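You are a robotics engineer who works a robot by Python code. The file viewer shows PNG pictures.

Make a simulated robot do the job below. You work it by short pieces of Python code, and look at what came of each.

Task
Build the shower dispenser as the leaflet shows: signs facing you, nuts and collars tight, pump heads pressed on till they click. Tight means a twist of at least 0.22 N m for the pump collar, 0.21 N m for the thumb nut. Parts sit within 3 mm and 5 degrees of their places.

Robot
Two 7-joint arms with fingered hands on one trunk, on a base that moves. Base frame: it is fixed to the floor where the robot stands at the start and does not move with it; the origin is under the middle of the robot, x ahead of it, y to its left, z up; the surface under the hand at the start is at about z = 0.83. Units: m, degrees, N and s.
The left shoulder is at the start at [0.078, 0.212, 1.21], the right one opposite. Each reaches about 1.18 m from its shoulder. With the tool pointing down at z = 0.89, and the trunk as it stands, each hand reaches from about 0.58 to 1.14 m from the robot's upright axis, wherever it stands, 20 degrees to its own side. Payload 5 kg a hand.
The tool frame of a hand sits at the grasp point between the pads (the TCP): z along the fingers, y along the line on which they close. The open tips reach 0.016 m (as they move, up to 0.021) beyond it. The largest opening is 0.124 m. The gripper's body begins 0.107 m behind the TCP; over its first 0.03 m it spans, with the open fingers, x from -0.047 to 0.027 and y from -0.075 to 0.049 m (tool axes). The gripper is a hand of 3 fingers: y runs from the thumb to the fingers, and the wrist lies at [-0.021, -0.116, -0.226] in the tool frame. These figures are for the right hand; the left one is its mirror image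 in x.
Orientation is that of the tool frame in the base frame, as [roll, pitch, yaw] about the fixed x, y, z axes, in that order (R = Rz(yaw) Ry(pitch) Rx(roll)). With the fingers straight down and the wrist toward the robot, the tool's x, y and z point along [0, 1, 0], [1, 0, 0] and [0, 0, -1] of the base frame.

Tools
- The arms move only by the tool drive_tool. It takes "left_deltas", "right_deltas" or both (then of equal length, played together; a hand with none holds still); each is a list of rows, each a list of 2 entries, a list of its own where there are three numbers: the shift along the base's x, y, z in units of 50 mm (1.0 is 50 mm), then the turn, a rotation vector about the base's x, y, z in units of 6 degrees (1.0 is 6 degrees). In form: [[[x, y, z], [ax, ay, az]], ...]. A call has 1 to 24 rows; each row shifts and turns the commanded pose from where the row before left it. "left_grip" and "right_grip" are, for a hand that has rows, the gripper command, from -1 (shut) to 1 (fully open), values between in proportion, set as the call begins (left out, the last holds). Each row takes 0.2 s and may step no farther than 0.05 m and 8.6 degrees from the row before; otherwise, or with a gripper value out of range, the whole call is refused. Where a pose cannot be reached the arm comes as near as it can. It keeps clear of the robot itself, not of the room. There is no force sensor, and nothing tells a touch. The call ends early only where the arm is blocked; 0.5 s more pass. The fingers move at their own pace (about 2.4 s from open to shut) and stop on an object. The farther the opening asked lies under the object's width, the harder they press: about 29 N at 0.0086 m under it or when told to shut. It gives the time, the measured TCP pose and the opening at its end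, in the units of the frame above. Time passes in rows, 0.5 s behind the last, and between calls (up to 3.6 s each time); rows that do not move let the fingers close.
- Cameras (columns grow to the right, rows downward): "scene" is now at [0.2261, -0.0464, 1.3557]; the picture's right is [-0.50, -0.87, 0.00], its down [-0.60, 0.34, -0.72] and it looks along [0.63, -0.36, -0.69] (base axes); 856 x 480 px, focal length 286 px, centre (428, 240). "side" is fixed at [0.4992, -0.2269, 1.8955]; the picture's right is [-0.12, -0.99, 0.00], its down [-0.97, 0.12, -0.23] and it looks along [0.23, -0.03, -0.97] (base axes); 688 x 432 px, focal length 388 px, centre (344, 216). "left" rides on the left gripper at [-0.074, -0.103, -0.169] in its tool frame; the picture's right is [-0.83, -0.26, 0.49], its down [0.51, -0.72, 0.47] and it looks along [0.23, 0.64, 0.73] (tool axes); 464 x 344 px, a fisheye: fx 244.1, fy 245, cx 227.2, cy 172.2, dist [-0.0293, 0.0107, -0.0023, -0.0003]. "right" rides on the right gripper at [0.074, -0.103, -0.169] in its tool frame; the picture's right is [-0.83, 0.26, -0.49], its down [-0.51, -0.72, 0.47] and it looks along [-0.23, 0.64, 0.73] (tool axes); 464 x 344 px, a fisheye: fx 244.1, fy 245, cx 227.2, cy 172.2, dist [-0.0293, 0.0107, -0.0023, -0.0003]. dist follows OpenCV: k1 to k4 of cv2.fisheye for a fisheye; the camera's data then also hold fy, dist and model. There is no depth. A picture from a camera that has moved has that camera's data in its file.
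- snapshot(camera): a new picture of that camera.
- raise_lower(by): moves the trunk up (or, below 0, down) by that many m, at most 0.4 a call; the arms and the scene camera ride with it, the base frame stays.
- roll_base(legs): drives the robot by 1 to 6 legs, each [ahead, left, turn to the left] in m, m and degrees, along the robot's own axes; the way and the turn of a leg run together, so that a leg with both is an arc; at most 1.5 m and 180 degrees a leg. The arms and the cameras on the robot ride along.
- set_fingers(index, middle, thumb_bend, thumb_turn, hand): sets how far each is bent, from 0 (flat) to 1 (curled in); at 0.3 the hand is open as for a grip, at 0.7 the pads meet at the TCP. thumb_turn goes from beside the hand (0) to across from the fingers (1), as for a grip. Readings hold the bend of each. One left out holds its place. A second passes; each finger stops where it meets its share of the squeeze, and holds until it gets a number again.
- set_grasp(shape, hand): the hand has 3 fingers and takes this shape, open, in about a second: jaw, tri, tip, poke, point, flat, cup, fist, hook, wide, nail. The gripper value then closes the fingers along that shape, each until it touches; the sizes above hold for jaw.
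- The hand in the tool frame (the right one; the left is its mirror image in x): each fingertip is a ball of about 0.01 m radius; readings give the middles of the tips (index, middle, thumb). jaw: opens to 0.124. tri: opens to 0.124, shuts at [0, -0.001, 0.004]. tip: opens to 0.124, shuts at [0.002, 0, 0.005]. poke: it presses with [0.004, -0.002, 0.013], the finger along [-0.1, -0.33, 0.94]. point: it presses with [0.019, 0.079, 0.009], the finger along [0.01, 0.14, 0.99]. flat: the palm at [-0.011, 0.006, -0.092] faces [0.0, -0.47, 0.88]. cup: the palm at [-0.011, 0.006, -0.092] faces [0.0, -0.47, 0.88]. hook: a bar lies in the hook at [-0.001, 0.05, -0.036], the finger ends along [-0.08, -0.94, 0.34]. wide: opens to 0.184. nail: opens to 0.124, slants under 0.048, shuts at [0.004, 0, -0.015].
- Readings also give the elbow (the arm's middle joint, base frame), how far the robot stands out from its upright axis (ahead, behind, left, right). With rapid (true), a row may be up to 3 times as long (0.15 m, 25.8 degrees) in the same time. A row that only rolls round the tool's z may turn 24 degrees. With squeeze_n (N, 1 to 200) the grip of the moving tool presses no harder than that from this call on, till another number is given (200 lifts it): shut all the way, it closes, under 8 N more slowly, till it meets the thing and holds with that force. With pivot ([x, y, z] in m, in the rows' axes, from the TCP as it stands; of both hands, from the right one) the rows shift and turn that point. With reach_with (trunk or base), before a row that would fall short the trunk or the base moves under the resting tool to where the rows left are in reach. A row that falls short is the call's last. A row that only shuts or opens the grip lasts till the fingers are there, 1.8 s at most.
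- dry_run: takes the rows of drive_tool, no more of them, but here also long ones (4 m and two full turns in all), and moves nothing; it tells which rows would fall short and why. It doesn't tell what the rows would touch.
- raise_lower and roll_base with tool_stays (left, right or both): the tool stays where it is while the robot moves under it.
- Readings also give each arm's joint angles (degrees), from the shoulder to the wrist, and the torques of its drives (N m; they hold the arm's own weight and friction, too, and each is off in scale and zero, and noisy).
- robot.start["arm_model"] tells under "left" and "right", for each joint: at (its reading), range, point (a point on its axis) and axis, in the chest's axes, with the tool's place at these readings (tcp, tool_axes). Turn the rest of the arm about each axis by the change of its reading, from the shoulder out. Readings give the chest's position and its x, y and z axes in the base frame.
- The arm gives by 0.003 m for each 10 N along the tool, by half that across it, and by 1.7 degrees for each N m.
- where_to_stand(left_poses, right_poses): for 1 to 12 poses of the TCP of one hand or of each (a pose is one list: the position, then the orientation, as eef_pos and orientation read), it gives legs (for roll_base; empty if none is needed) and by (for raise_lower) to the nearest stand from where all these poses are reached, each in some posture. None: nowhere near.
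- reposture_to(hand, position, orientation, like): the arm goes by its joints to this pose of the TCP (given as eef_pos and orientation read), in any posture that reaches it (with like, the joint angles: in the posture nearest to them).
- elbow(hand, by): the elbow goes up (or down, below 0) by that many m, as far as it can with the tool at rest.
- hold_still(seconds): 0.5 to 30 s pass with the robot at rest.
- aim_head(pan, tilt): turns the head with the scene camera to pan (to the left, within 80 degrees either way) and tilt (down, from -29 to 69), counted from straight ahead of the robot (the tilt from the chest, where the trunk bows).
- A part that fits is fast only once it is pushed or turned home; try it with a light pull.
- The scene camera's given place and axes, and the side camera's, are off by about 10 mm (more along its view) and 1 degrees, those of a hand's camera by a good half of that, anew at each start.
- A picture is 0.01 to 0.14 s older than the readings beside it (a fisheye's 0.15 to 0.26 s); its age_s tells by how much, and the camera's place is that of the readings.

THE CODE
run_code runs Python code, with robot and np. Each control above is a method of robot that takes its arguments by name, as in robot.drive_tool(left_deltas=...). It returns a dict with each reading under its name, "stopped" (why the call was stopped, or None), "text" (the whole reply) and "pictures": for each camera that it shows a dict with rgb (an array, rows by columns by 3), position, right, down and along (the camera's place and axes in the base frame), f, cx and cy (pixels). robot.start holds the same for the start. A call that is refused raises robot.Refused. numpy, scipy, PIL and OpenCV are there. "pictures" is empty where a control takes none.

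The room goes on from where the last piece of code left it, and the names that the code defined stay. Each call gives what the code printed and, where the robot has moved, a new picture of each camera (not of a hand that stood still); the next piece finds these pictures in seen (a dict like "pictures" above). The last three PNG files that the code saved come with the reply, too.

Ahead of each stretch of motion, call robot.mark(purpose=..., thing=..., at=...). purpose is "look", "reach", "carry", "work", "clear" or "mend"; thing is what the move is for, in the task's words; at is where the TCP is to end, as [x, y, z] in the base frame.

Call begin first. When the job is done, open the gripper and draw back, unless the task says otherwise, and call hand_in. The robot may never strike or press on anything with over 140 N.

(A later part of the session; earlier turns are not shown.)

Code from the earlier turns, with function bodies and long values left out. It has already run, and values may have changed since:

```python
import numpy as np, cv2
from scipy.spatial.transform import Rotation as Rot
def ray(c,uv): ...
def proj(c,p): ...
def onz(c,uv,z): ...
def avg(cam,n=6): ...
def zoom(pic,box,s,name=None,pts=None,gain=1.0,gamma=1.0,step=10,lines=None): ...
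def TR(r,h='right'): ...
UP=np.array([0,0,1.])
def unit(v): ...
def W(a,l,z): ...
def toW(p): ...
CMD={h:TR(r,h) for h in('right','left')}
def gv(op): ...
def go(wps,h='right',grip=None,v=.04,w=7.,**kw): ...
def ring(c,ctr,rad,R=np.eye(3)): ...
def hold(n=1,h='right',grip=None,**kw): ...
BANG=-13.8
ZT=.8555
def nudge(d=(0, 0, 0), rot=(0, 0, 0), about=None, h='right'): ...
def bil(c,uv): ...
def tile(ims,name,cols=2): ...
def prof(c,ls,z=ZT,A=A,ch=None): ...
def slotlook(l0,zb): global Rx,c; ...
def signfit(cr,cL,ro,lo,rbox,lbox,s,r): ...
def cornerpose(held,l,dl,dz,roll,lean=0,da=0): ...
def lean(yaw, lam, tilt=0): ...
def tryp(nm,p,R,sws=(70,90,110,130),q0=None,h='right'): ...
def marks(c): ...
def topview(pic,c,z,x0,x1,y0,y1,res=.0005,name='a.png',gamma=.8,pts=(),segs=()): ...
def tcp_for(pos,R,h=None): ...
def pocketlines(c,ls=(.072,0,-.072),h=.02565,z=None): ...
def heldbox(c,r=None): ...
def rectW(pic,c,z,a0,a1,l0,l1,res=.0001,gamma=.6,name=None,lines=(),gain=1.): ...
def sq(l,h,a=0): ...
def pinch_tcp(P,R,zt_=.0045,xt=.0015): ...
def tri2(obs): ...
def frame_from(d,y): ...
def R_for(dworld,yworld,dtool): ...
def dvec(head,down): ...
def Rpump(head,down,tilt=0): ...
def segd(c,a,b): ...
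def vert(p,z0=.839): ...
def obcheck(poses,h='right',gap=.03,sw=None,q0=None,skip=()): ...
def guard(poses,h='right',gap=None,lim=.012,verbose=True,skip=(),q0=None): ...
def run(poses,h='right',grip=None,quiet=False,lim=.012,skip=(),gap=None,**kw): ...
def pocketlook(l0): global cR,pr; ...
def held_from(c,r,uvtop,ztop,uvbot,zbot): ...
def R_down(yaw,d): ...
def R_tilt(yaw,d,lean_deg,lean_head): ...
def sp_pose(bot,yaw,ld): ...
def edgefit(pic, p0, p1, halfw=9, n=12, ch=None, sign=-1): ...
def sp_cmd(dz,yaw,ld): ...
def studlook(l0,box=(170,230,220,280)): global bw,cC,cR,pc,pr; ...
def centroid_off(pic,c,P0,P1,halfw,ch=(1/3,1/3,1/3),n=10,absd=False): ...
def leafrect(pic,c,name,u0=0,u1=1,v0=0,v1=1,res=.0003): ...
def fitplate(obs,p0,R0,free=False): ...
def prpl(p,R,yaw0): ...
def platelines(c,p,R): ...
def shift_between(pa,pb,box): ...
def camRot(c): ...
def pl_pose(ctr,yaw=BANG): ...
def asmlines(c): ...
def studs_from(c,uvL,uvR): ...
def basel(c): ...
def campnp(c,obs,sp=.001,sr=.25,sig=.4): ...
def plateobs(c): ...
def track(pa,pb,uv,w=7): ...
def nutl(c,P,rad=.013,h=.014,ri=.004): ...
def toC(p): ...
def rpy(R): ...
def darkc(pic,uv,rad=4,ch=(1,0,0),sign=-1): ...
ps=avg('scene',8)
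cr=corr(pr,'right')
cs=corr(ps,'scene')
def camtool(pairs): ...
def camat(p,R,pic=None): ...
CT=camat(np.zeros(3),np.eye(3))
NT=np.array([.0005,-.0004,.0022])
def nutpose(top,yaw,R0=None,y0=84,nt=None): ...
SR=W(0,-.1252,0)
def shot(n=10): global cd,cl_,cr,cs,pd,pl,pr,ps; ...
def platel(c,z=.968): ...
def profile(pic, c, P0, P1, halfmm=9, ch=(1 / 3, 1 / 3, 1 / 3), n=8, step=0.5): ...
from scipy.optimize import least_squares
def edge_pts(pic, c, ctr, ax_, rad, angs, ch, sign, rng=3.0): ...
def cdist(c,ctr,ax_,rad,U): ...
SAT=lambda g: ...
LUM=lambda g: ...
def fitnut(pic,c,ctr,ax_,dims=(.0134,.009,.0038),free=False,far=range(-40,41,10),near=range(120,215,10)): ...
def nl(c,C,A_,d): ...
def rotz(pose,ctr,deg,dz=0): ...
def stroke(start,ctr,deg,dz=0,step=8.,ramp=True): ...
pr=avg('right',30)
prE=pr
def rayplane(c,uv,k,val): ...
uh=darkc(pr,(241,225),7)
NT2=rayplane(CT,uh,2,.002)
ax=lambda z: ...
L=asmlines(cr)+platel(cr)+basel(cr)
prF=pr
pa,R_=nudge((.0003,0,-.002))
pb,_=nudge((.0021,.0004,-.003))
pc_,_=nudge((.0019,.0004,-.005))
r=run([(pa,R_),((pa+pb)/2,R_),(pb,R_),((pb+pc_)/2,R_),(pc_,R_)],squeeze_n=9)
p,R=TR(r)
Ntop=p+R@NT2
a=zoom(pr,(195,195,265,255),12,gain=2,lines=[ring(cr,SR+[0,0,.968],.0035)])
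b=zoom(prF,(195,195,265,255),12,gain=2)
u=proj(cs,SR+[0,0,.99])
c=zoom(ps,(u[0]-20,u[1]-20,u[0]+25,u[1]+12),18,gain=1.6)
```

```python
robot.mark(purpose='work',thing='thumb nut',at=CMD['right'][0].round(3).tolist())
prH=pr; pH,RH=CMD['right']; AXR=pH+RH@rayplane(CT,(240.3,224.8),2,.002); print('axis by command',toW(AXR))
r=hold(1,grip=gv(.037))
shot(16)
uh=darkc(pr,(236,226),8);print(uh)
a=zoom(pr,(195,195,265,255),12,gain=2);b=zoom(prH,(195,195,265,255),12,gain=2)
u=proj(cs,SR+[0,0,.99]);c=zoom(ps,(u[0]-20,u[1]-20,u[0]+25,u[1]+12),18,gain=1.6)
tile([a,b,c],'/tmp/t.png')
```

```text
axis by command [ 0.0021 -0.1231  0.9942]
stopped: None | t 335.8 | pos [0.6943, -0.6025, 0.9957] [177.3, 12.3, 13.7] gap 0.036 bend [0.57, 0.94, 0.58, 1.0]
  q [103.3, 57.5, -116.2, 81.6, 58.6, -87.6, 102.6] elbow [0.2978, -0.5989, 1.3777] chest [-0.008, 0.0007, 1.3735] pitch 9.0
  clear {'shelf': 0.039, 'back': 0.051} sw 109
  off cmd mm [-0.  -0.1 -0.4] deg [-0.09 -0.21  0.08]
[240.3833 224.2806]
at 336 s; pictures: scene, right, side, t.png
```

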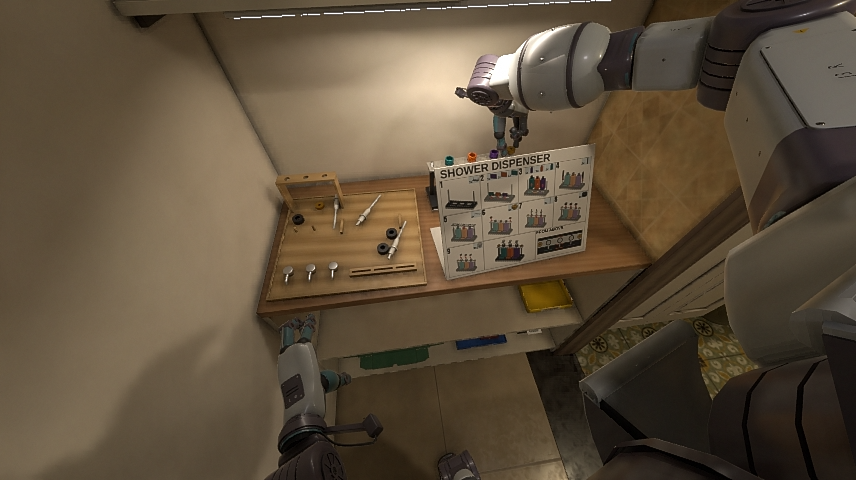

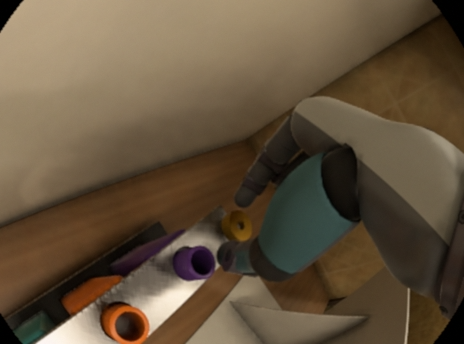

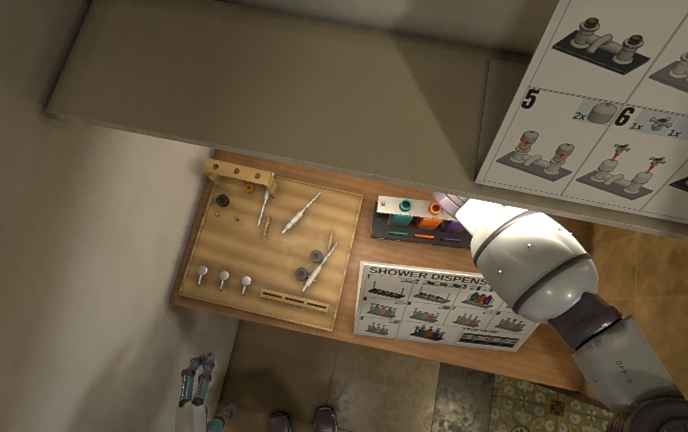

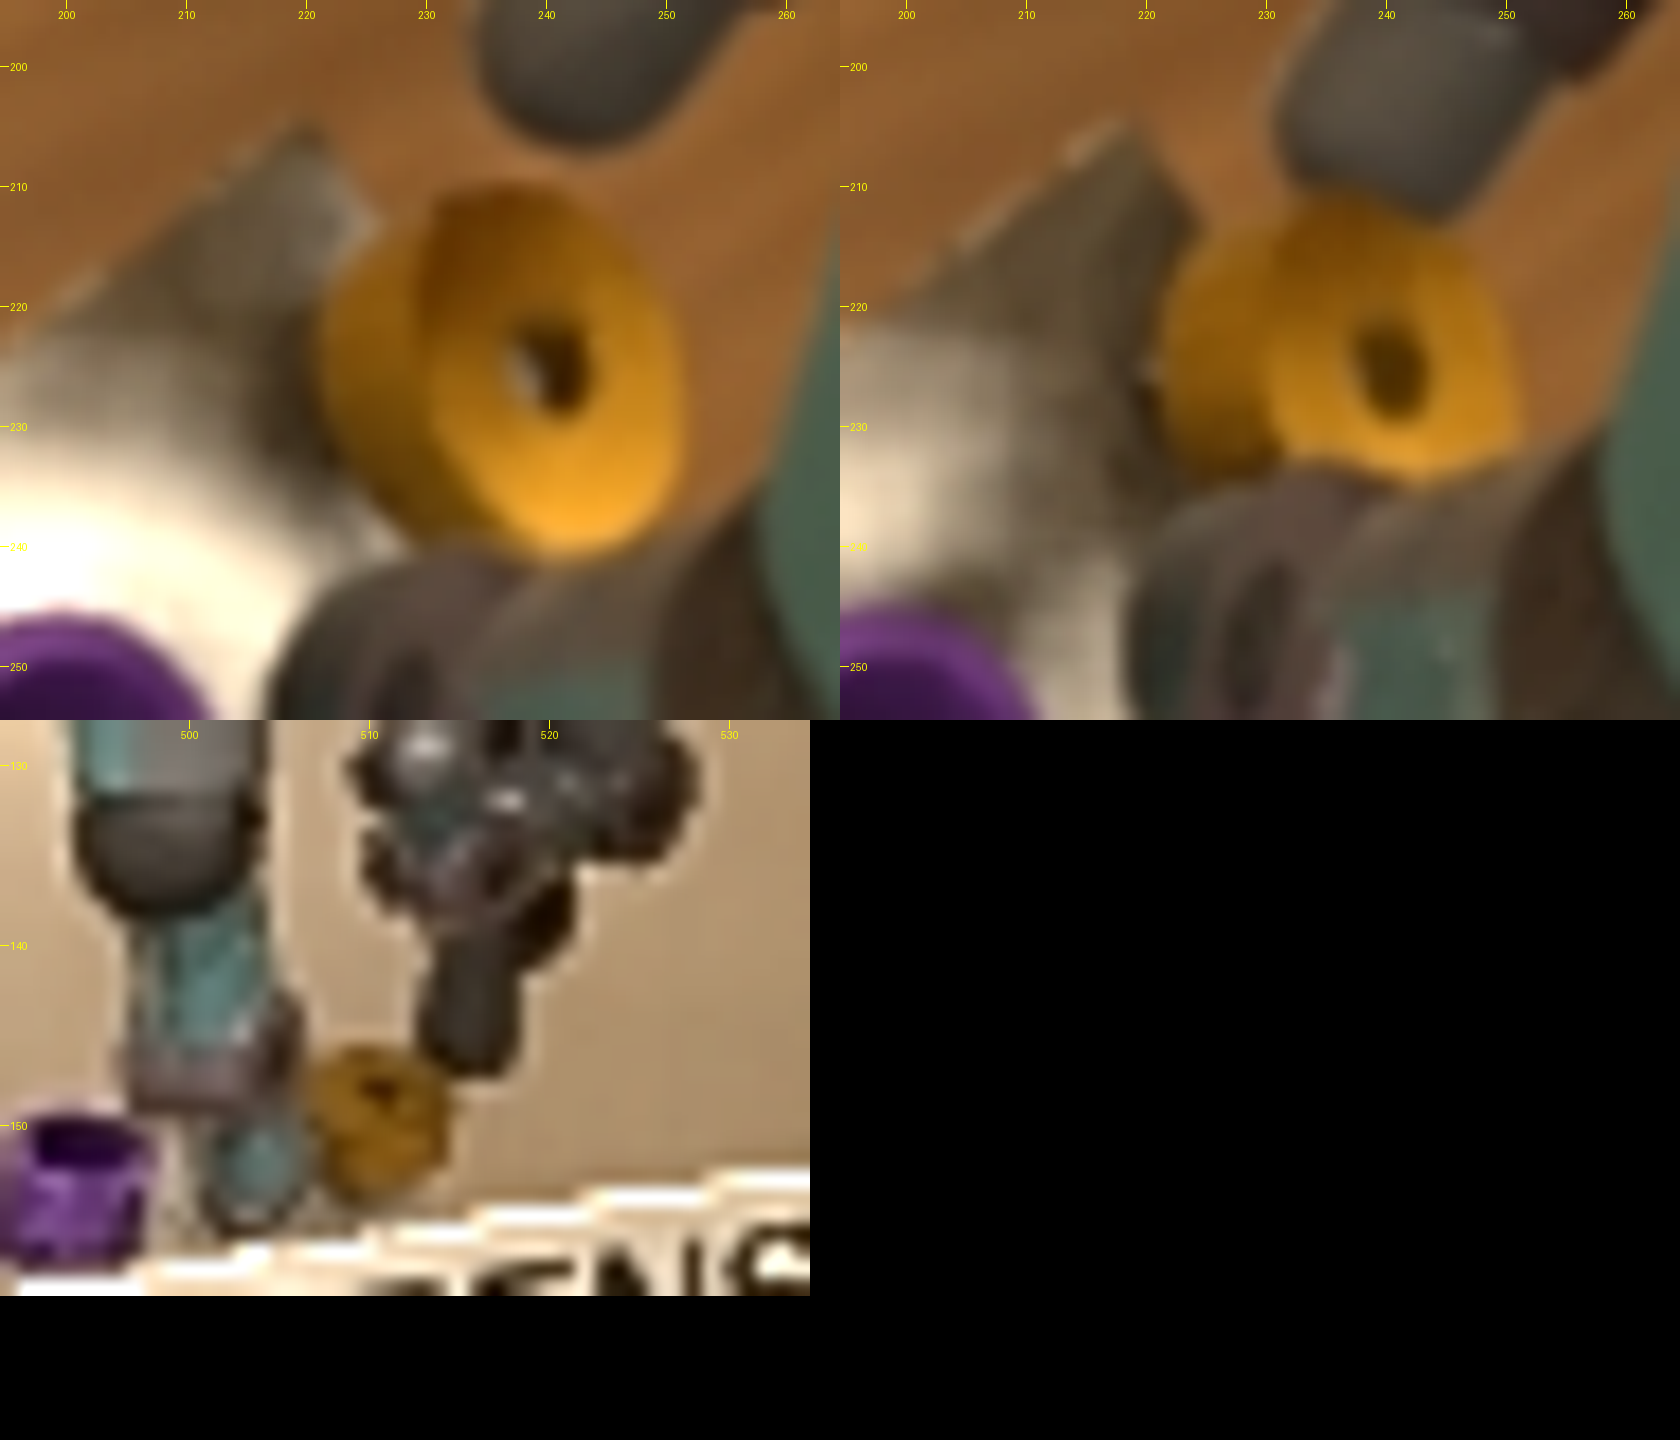

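```python
PC=np.array([.0008,-.0008,.0045])  # pinch centre in the tool frame
def pinchpose(ctr,z,rel,lam=0,tilt=2.5):
    R=lean(BANG+rel,lam,tilt); return np.array([ctr[0],ctr[1],z])-R@PC,R
def swing(ctr,z0,z1,r0,r1,l0=0,l1=0,step=8.2,c0=None):
    n=int(np.ceil(np.hypot(r1-r0,l1-l0)/step))+1; w=np.ones(n); w[0]=w[-1]=.5; s=np.cumsum(w)/w.sum()
    c0=ctr if c0 is None else c0
    return [pinchpose(c0+(ctr-c0)*k,z0+(z1-z0)*k,r0+(r1-r0)*k,l0+(l1-l0)*k) for k in s]
p,R=CMD['right']; pcn=p+R@PC; print(toW(pcn), np.degrees(np.arctan2(R[1,1],R[0,1]))-BANG)
AXR=W(.0014,-.1245,0)
poses=swing(AXR,pcn[2],.9895,-62.5,64,12.5,0,c0=pcn)
print(np.degrees(Rot.from_matrix(poses[0][1]@R.T).magnitude()))
prI=pr;poseI=CMD['right']
r=run(poses)
shot(12)
a=zoom(pr,(195,195,265,255),12,gain=1.6);b=zoom(prI,(195,195,265,255),12,gain=2)
u=proj(cs,SR+[0,0,.99]);c=zoom(ps,(u[0]-20,u[1]-20,u[0]+25,u[1]+12),18,gain=1.3)
tile([a,b,c],'/tmp/t.png')
```

```text
[ 0.0028 -0.1232  0.9915] -62.000000000000014
3.492032134312128
guard n 17 q [96, 69, -107, 66, 137, -54, -74] err 0.0 {'shelf': (0.041, 0), 'purpleN': (0.043, 0)}
stopped: None | t 339.7 | pos [0.6941, -0.6024, 0.9945] [177.3, 0.1, 140.2] gap 0.0357 bend [0.57, 0.93, 0.58, 1.0]
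  q [94.0, 69.2, -104.6, 65.9, 136.5, -53.7, -73.6] elbow [0.2117, -0.6489, 1.3477] chest [-0.0103, 0.0004, 1.3754] pitch 8.7
  clear {'leaf': 0.068, 'shelf': 0.06, 'back': 0.067, 'right': 0.08} sw 105
  off cmd mm [0.7 0.4 0.5] deg [ 0.09 -0.2   0.  ]
at 340 s; pictures: scene, right, side, t.png
```

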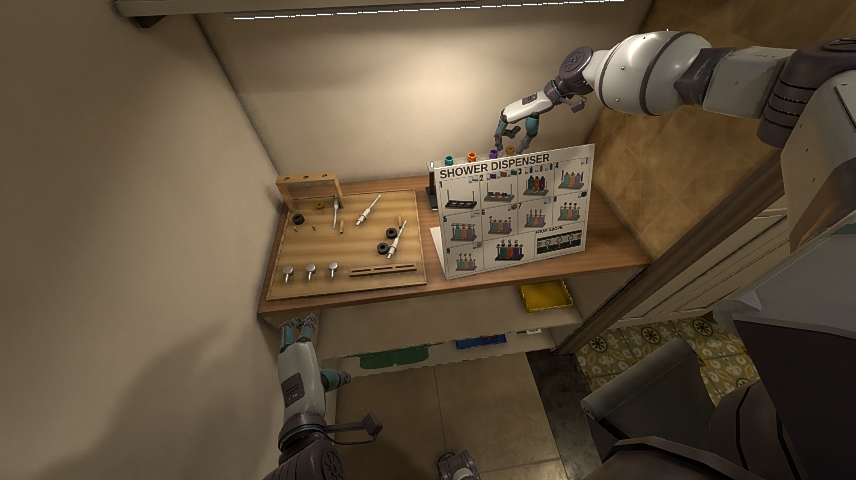

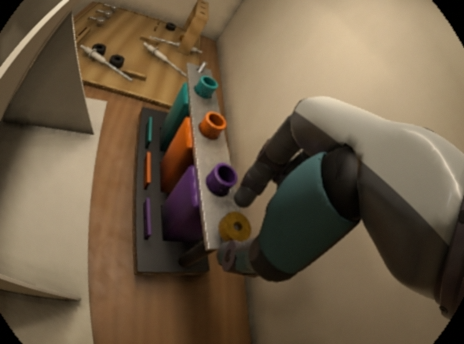

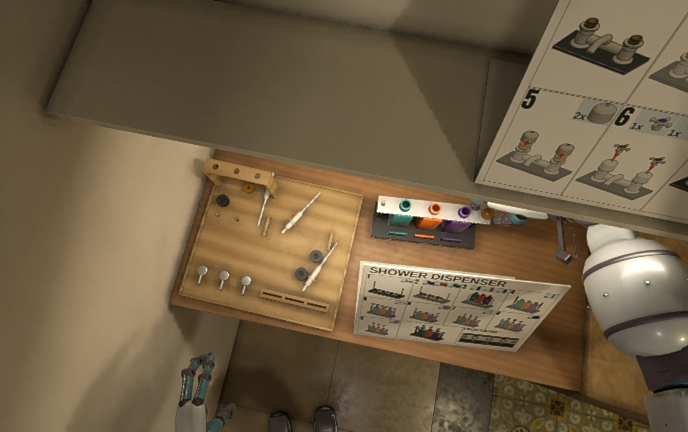

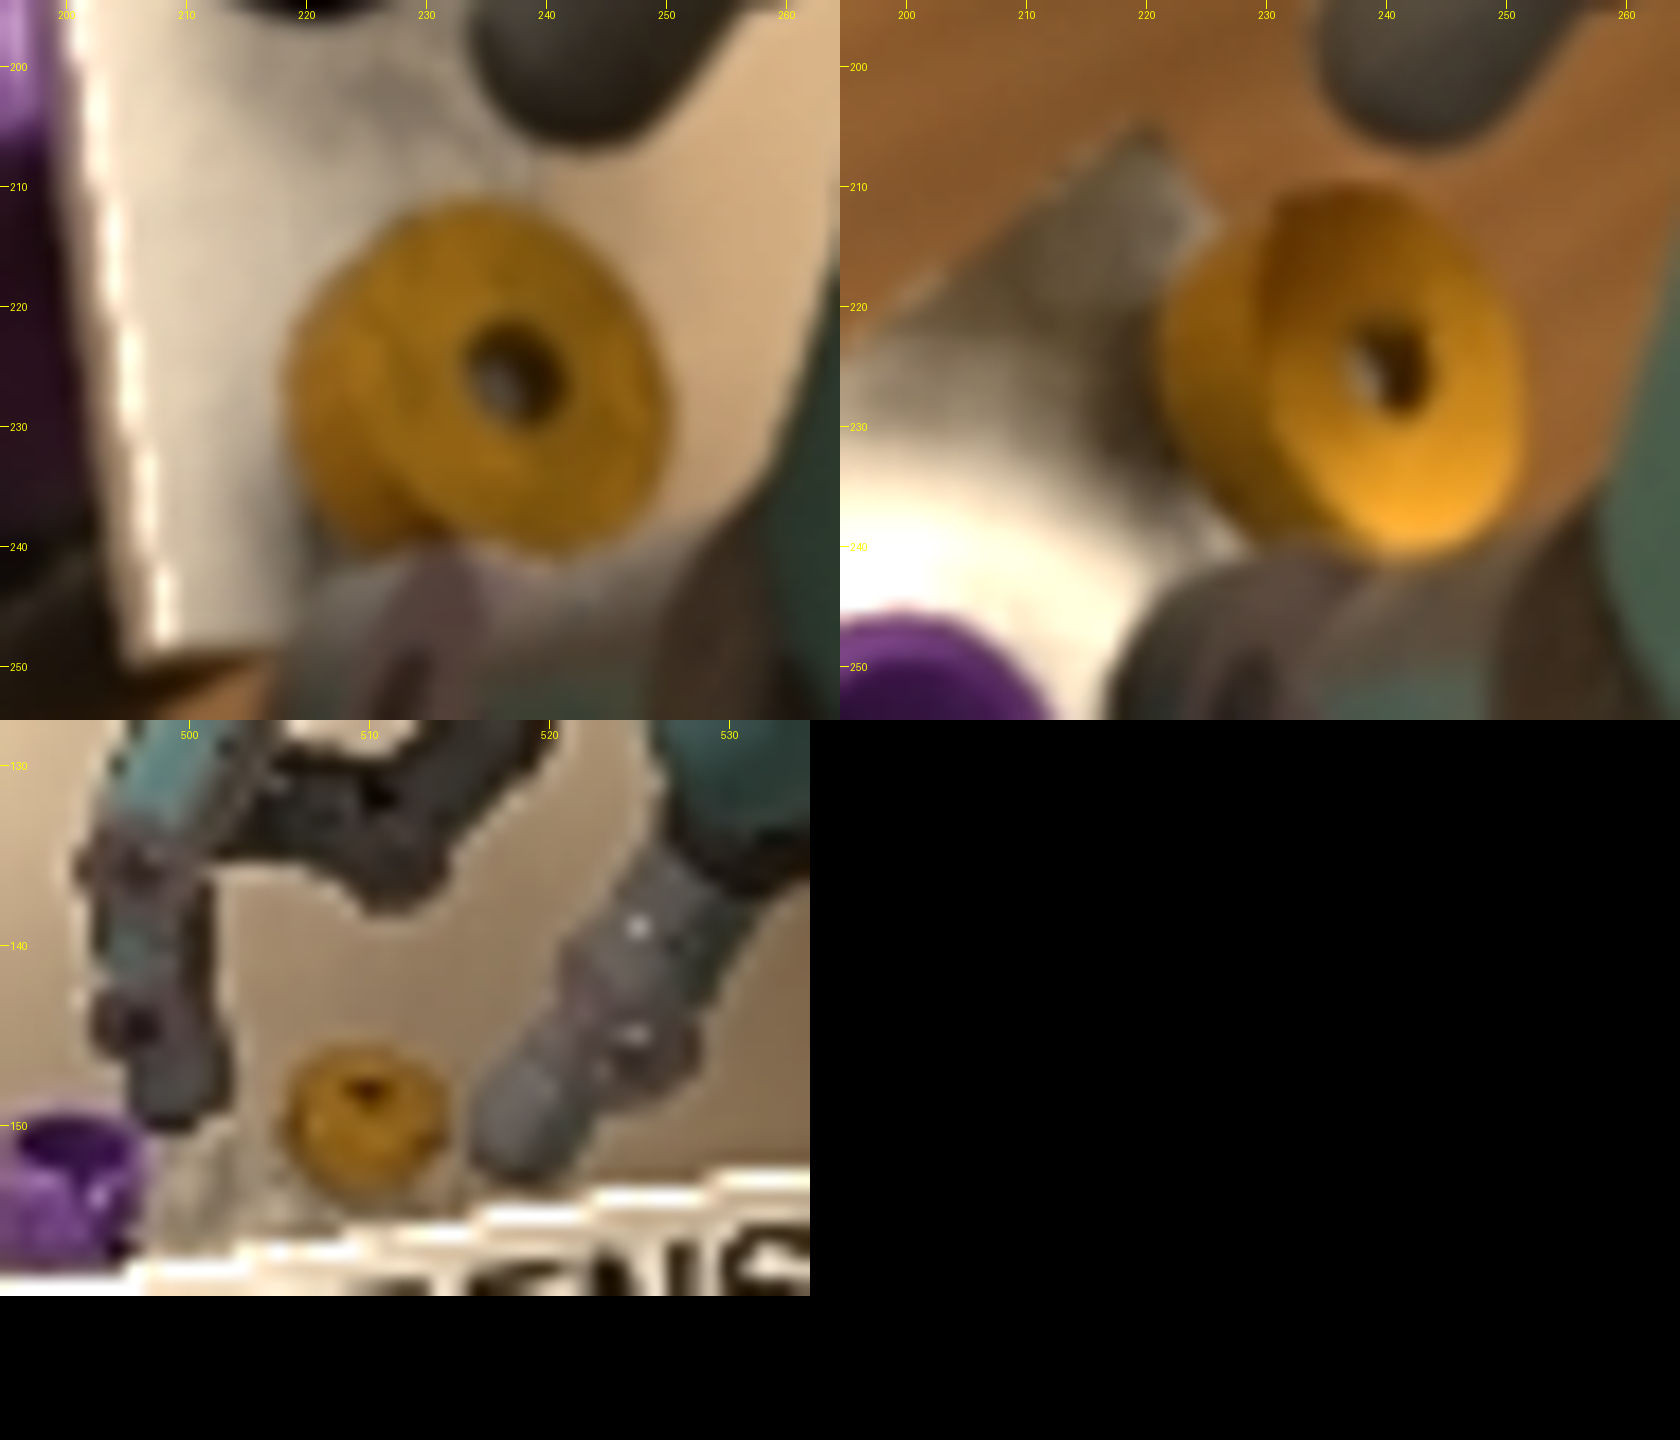

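```python
def circfit(pic,c,ctr,rad,angs=range(-100,101,10),ch=SAT,sign=1,rng=3.):
    ctr=np.array(ctr,float)
    for it in range(3):
        U=edge_pts(pic,c,ctr,UP,rad,list(angs),ch,sign,rng)
        s=least_squares(lambda x:cdist(c,ctr+[x[0],x[1],0],UP,x[2],U),[0,0,rad],x_scale=.001,loss='soft_l1',f_scale=.3); ctr=ctr+[s.x[0],s.x[1],0];rad=s.x[2]
    return ctr,rad,U
cI=camat(*poseI);cJ=camat(*CMD['right'])
uI=proj(cI,circfit(prI,cI,onz(cI,(240.3,225),.993),.0039,range(0,360,15),lambda g:g[...,0]-1.2*g[...,2],1,2.)[0])
uJ=proj(cJ,circfit(pr,cJ,onz(cJ,(237.4,225.7),.993),.0039,range(0,360,15),lambda g:g[...,0]-1.2*g[...,2],1,2.)[0])
print(uI,uJ)
P,res=tri2([(cI,uI),(cJ,uJ)]);print('cmd frame',toW(P),res)
c_,rad,U=circfit(pr,cJ,P,.013);print(toW(c_),rad)
p,R=CMD['right'];print('in tool',((P-p)@R*1000).round(1))
print('reading frame',toW(tri2([(camat(np.array([0.6943,-0.6025,0.9957]),Rot.from_euler('xyz',[177.3,12.3,13.7],degrees=True).as_matrix()),uI),(cr,uJ),(cs,(509.9,147.9))])[0]))
zoom(pr,(205,200,260,250),18,'/tmp/t.png',gain=1.5,pts=U,lines=nutl(cJ,P,rad,.010))
```

```text
[240.0347 224.9834] [237.1972 225.8963]
cmd frame [ 0.0007 -0.1263  0.9905] [array([-0. ,  0.4]), array([0.9, 0.4])]
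[-0.0003 -0.126   0.9905] 0.013626773716470789
in tool [ 0.7 -2.7  3.4]
reading frame [ 0.0012 -0.1253  0.9912]
at 340 s; pictures: t.png
```

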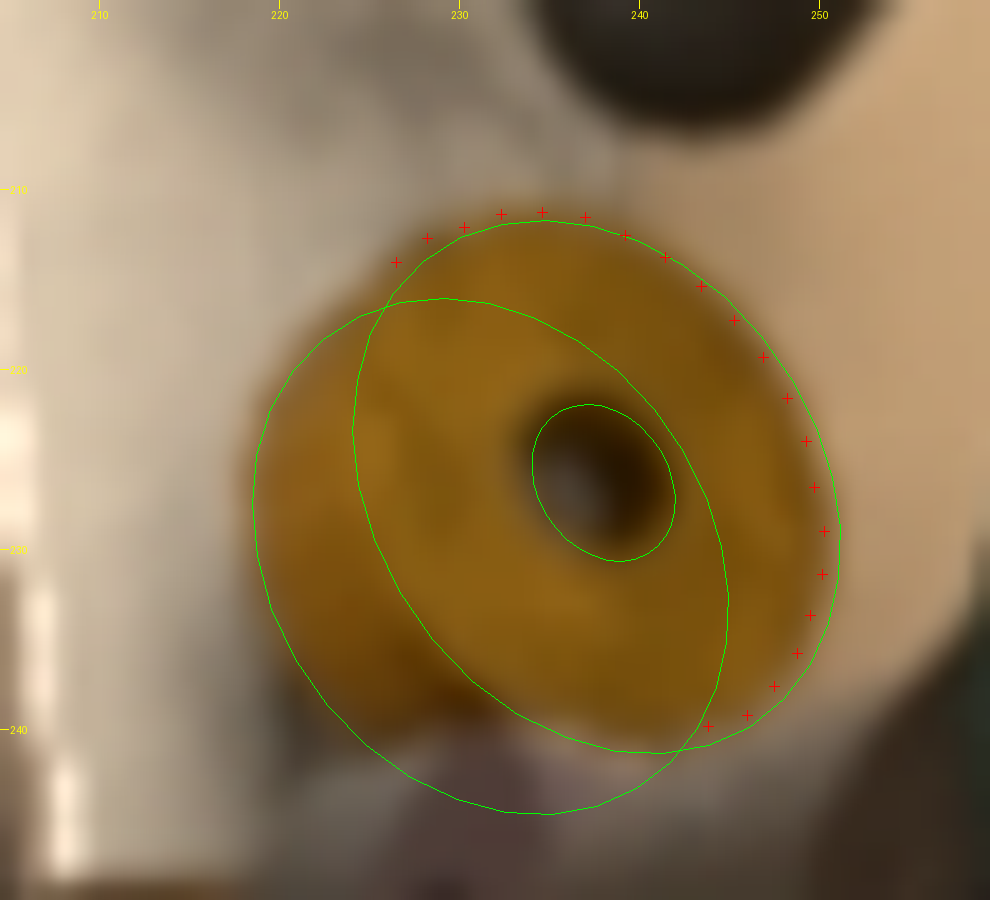

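```python
AXR=W(.0009,-.1255,0)
def holepx(pic,c,guess,z,rad=.0039):
    return proj(c,circfit(pic,c,onz(c,guess,z),rad,range(0,360,15),lambda g:g[...,0]-1.2*g[...,2],1,2.)[0])
def zon(c,uv,ctr):
    # height at which the pixel's ray passes the upright axis, and the miss (mm, to the left in the view)
    o,d=ray(c,uv); h=np.array([d[0],d[1],0]); t=((np.array([ctr[0],ctr[1],0])-o*[1,1,0])@h)/(h@h); P_=o+d*t
    return P_[2],(P_-ctr)@unit(np.cross(UP,h))*1000
zp=.9875
r=run([pinchpose(AXR,zp+.001,64),pinchpose(AXR,zp,64)],quiet=True)
r=hold(1,grip=-1,squeeze_n=12,quiet=True); print('gap',r['right_finger_gap'])
poses=[pinchpose(AXR,zp-.0008,64)]+swing(AXR,zp-.0008,zp-.0018,64,-64)
r=run(poses)
p1_=avg('right',10);print(r['right_joint torques'],r['right_fingertips'])
r=hold(1,grip=gv(.037),quiet=True)
shot(12);cK=camat(*CMD['right']);uK=holepx(pr,cK,(238,225),.990);print(uK,zon(cK,uK,AXR),zon(cr,uK,AXR))
a=zoom(pr,(195,195,265,255),12,gain=1.8,pts=[uK]);b=zoom(p1_,(195,195,265,255),12,gain=1.8)
u=proj(cs,SR+[0,0,.99]);c=zoom(ps,(u[0]-20,u[1]-20,u[0]+25,u[1]+12),18,gain=1.3)
tile([a,b,c],'/tmp/t.png')
```

```text
gap 0.0231
guard n 18 q [106, 62, -120, 88, 55, -79, 114] err 0.0 {'purpleN': (0.041, 17)}
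stopped: None | t 345.5 | pos [0.6912, -0.605, 0.9913] [177.7, -0.3, 12.3] gap 0.0216 bend [0.63, 1.0, 0.62, 1.0]
  q [103.9, 63.5, -116.3, 89.1, 53.7, -80.3, 113.6] elbow [0.2532, -0.6238, 1.375] chest [-0.0066, 0.0005, 1.3729] pitch 9.1
  clear {'leaf': 0.089, 'shelf': 0.064, 'back': 0.071} sw 108
  off cmd mm [ 0.2 -0.6  1.1] deg [ 0.26 -0.25  0.1 ]
[32.22, -5.68, 11.11, -2.23, -0.32, 0.43, 0.32] [[0.0026, 0.0188, 0.0051], [-0.0125, -0.0032, -0.0713], [-0.0014, -0.0227, 0.003]]
[239.623  222.9514] (np.float64(0.9891728345027808), np.float64(0.45790812374362366)) (np.float64(0.9862495321887015), np.float64(0.3766054831222512))
at 347 s; pictures: scene, right, side, t.png
```

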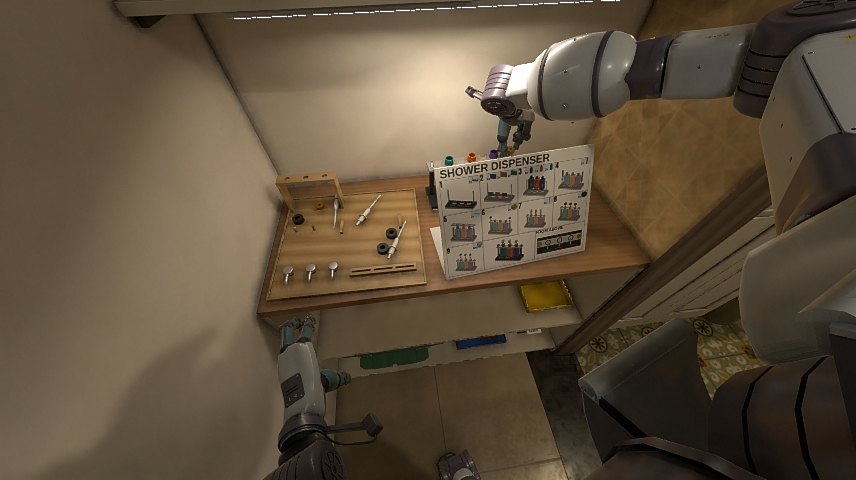

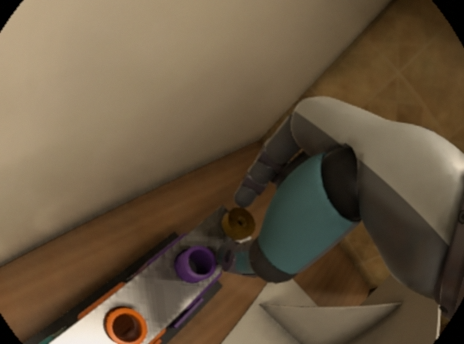

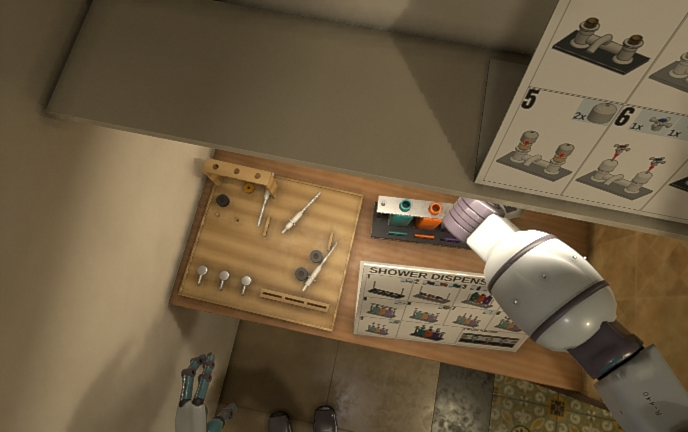

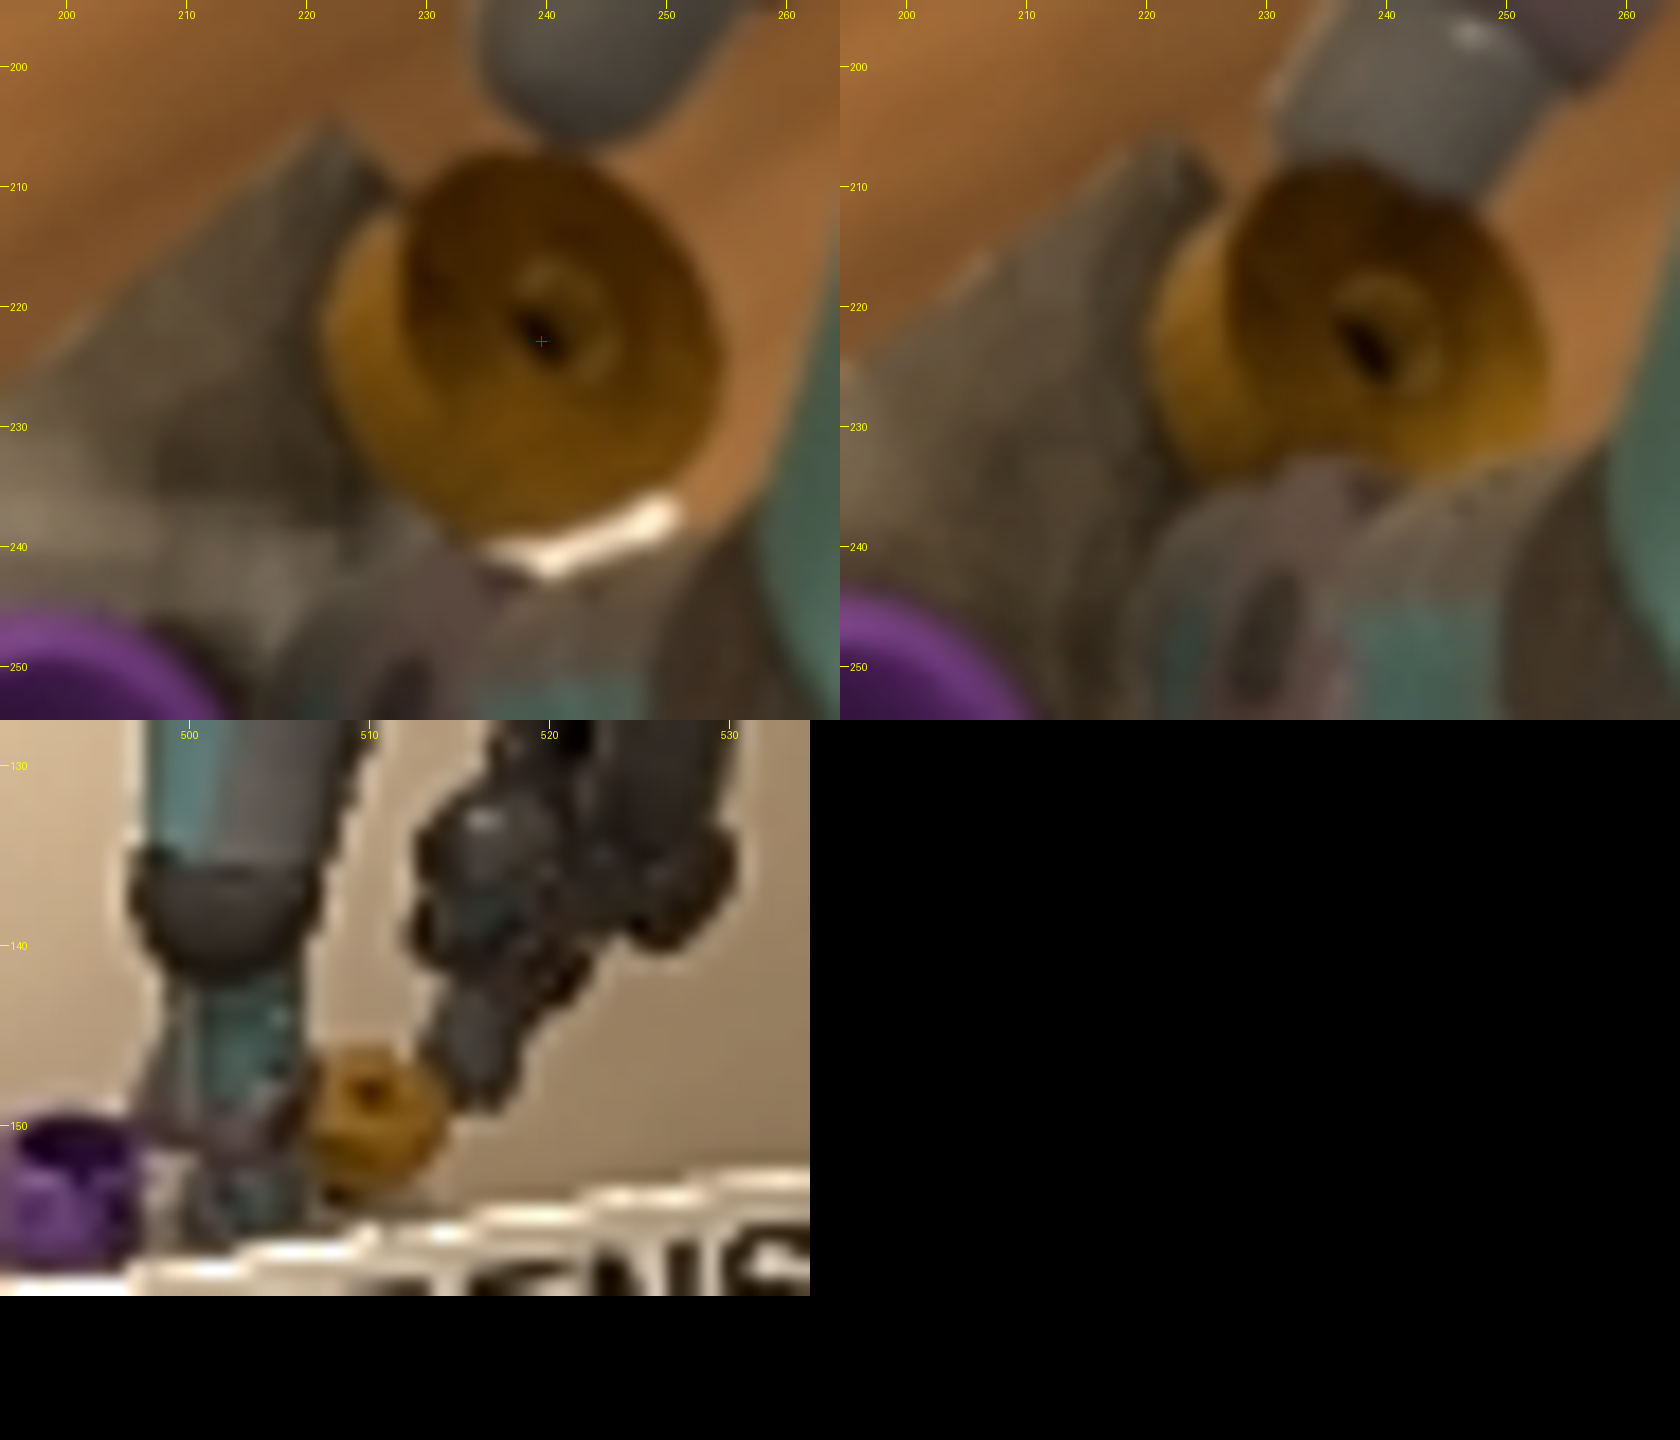

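```python
print(zon(cK,(241.3,221.6),AXR))
prK=pr;poseK=CMD['right']
prJ0=None
r=run(swing(AXR,zp-.0018,zp-.0005,-64,64))
shot(12);cL=camat(*CMD['right']);uL=holepx(pr,cL,(238,224),.990);print(uL,zon(cL,uL,AXR),zon(cr,uL,AXR))
print('tri',toW(tri2([(cK,(241.3,221.6)),(cL,uL)])[0]))
a=zoom(pr,(195,195,265,255),12,gain=1.6,pts=[uL])
u=proj(cs,SR+[0,0,.99]);c=zoom(ps,(u[0]-20,u[1]-20,u[0]+25,u[1]+12),18,gain=1.3)
tile([a,c],'/tmp/t.png')
```

```text
(np.float64(0.9920039158211833), np.float64(0.6122619075575778))
guard n 17 q [95, 69, -107, 66, 138, -53, -74] err 0.0 {'purpleN': (0.042, 0)}
stopped: None | t 350.9 | pos [0.6929, -0.6025, 0.9923] [177.2, 0.1, 140.3] gap 0.0378 bend [0.57, 0.93, 0.57, 1.0]
  q [92.7, 69.0, -103.8, 65.4, 136.5, -53.6, -73.9] elbow [0.2139, -0.6462, 1.3446] chest [-0.0105, -0.0003, 1.3771] pitch 8.3
  clear {'leaf': 0.067, 'shelf': 0.061, 'back': 0.065, 'right': 0.08} sw 105
  off cmd mm [0.3 1.2 0.8] deg [ 0.17 -0.27  0.1 ]
[239.3645 223.3508] (np.float64(0.9898874384089204), np.float64(0.2974280804985033)) (np.float64(0.9913615027975974), np.float64(1.3714706621920083))
tri [ 0.001  -0.1261  0.991 ]
at 351 s; pictures: scene, right, side, t.png
```

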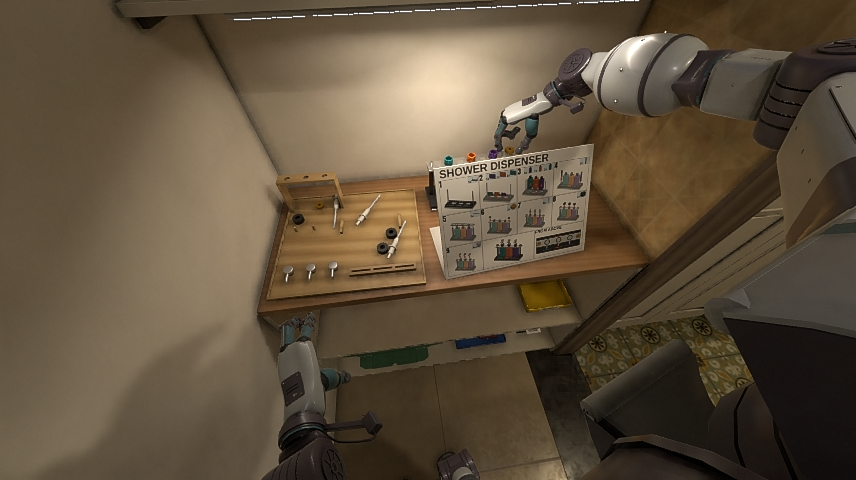

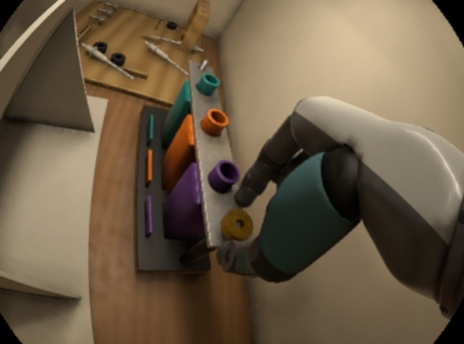

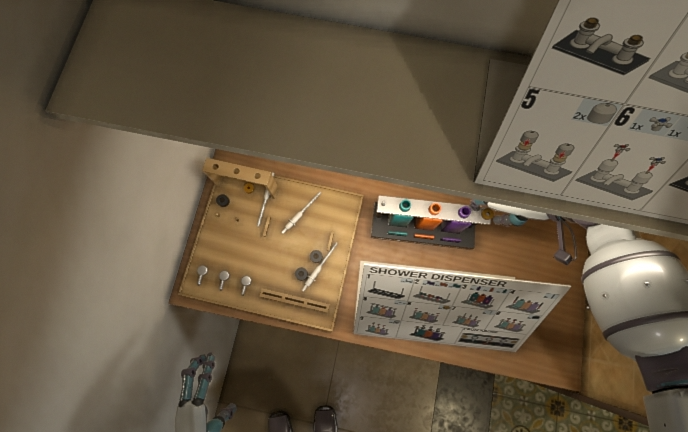

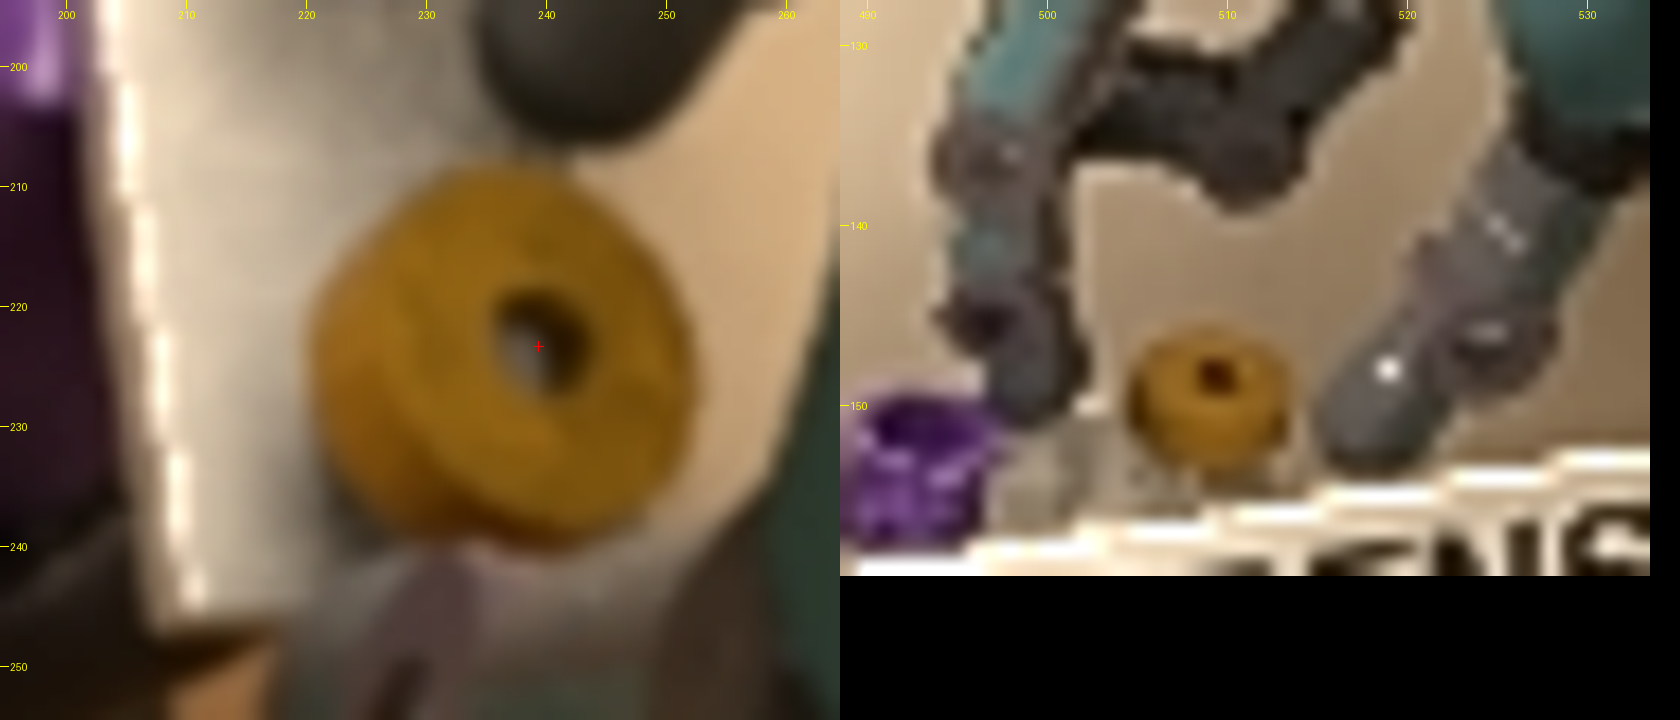

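```python
AXR=W(.0010,-.1259,0)
def cycle(ctr,z,dz,r0=64,r1=-64,sq=12,op=.037,back=True,pre=.0004,zb=None):
    # pinch at height z, one clockwise stroke, let go, swing back
    s=pinchpose(ctr,z,r0)
    r=run([s,s,pinchpose(ctr,z-pre,r0)]+swing(ctr,z-pre,z-pre-dz,r0,r1),grip=-1,squeeze_n=sq,quiet=True)
    print('stroke t',r['clock'],'stop',r['stopped'],'gap',r['right_finger_gap'],'off deg',np.degrees(Rot.from_matrix(TR(r)[1]@CMD['right'][1].T).as_rotvec()).round(2),'tau',r['right_joint torques'][4:])
    if r['stopped'] or not back: return r
    r=run([CMD['right']]+swing(ctr,z-pre-dz,z-dz if zb is None else zb,r1,r0),grip=gv(op),quiet=True)
    return r
REF=(pr,cL,uL); HIST=[REF]
def nutz(pic,c,guess,ctr,ref,feat,z0):
    p0,c0,u0=ref; ob=[]
    for uv,z in feat:
        P2=onz(c0,uv,z); sh=proj(c,P2)-np.array(uv); M=np.float32([[1,0,-sh[0]],[0,1,-sh[1]]])
        pw={'rgb':cv2.warpAffine(np.asarray(pic['rgb'],np.float32),M,(464,344),flags=cv2.INTER_CUBIC).clip(1,255)}
        u2,sc=track(p0,pw,uv,7); ob.append((P2,u2+sh))
    c2=campnp(c,ob,sp=.003,sr=.3); u=holepx(pic,c2,guess,z0); P0=onz(c0,u0,z0)
    z,m=zon(c2,u,P0); print('hole',u.round(2),'z %.4f miss %.1f'%(z,m)); return z,u,c2
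FEAT=[((209,245),.968),((224,174),.990),((216,121),.990),((207.5,84),.990),((148,233),.865),((137,269),ZT),((143,107),ZT),((203,68),.98)]
zp=.9870
for k in range(2):
    r=cycle(AXR,zp,.0007); zp-=.0007
shot(12);cM=camat(*CMD['right'])
z,u,c2=nutz(pr,cM,(239,223.5),AXR,REF,FEAT,.990);HIST.append((pr,c2,u))
a=zoom(pr,(195,195,265,255),12,gain=1.6,pts=[u]);b=zoom(REF[0],(195,195,265,255),12,gain=1.6,pts=[uL])
tile([a,b],'/tmp/t.png')
```

```text
stroke t 356.2 stop None gap 0.022 off deg [-0.12  0.08  0.2 ] tau [-1.17, 0.35, 0.52]
stroke t 367.0 stop None gap 0.0203 off deg [-0.13 -0.34 -0.  ] tau [-0.76, 0.04, 0.32]
pnp [ 0.6 -1.   1. ] [ 0.07 -0.04 -0.53] res [-0.1 -0.1 -0.1  0.  -0.  -0.1  0.1  0.1 -0.1  0.2 -0.  -0.   0.1  0.1  0.3 -0.1]
hole [237.94 222.2 ] z 0.9887 miss -0.0
at 372 s; pictures: scene, side, t.png
```

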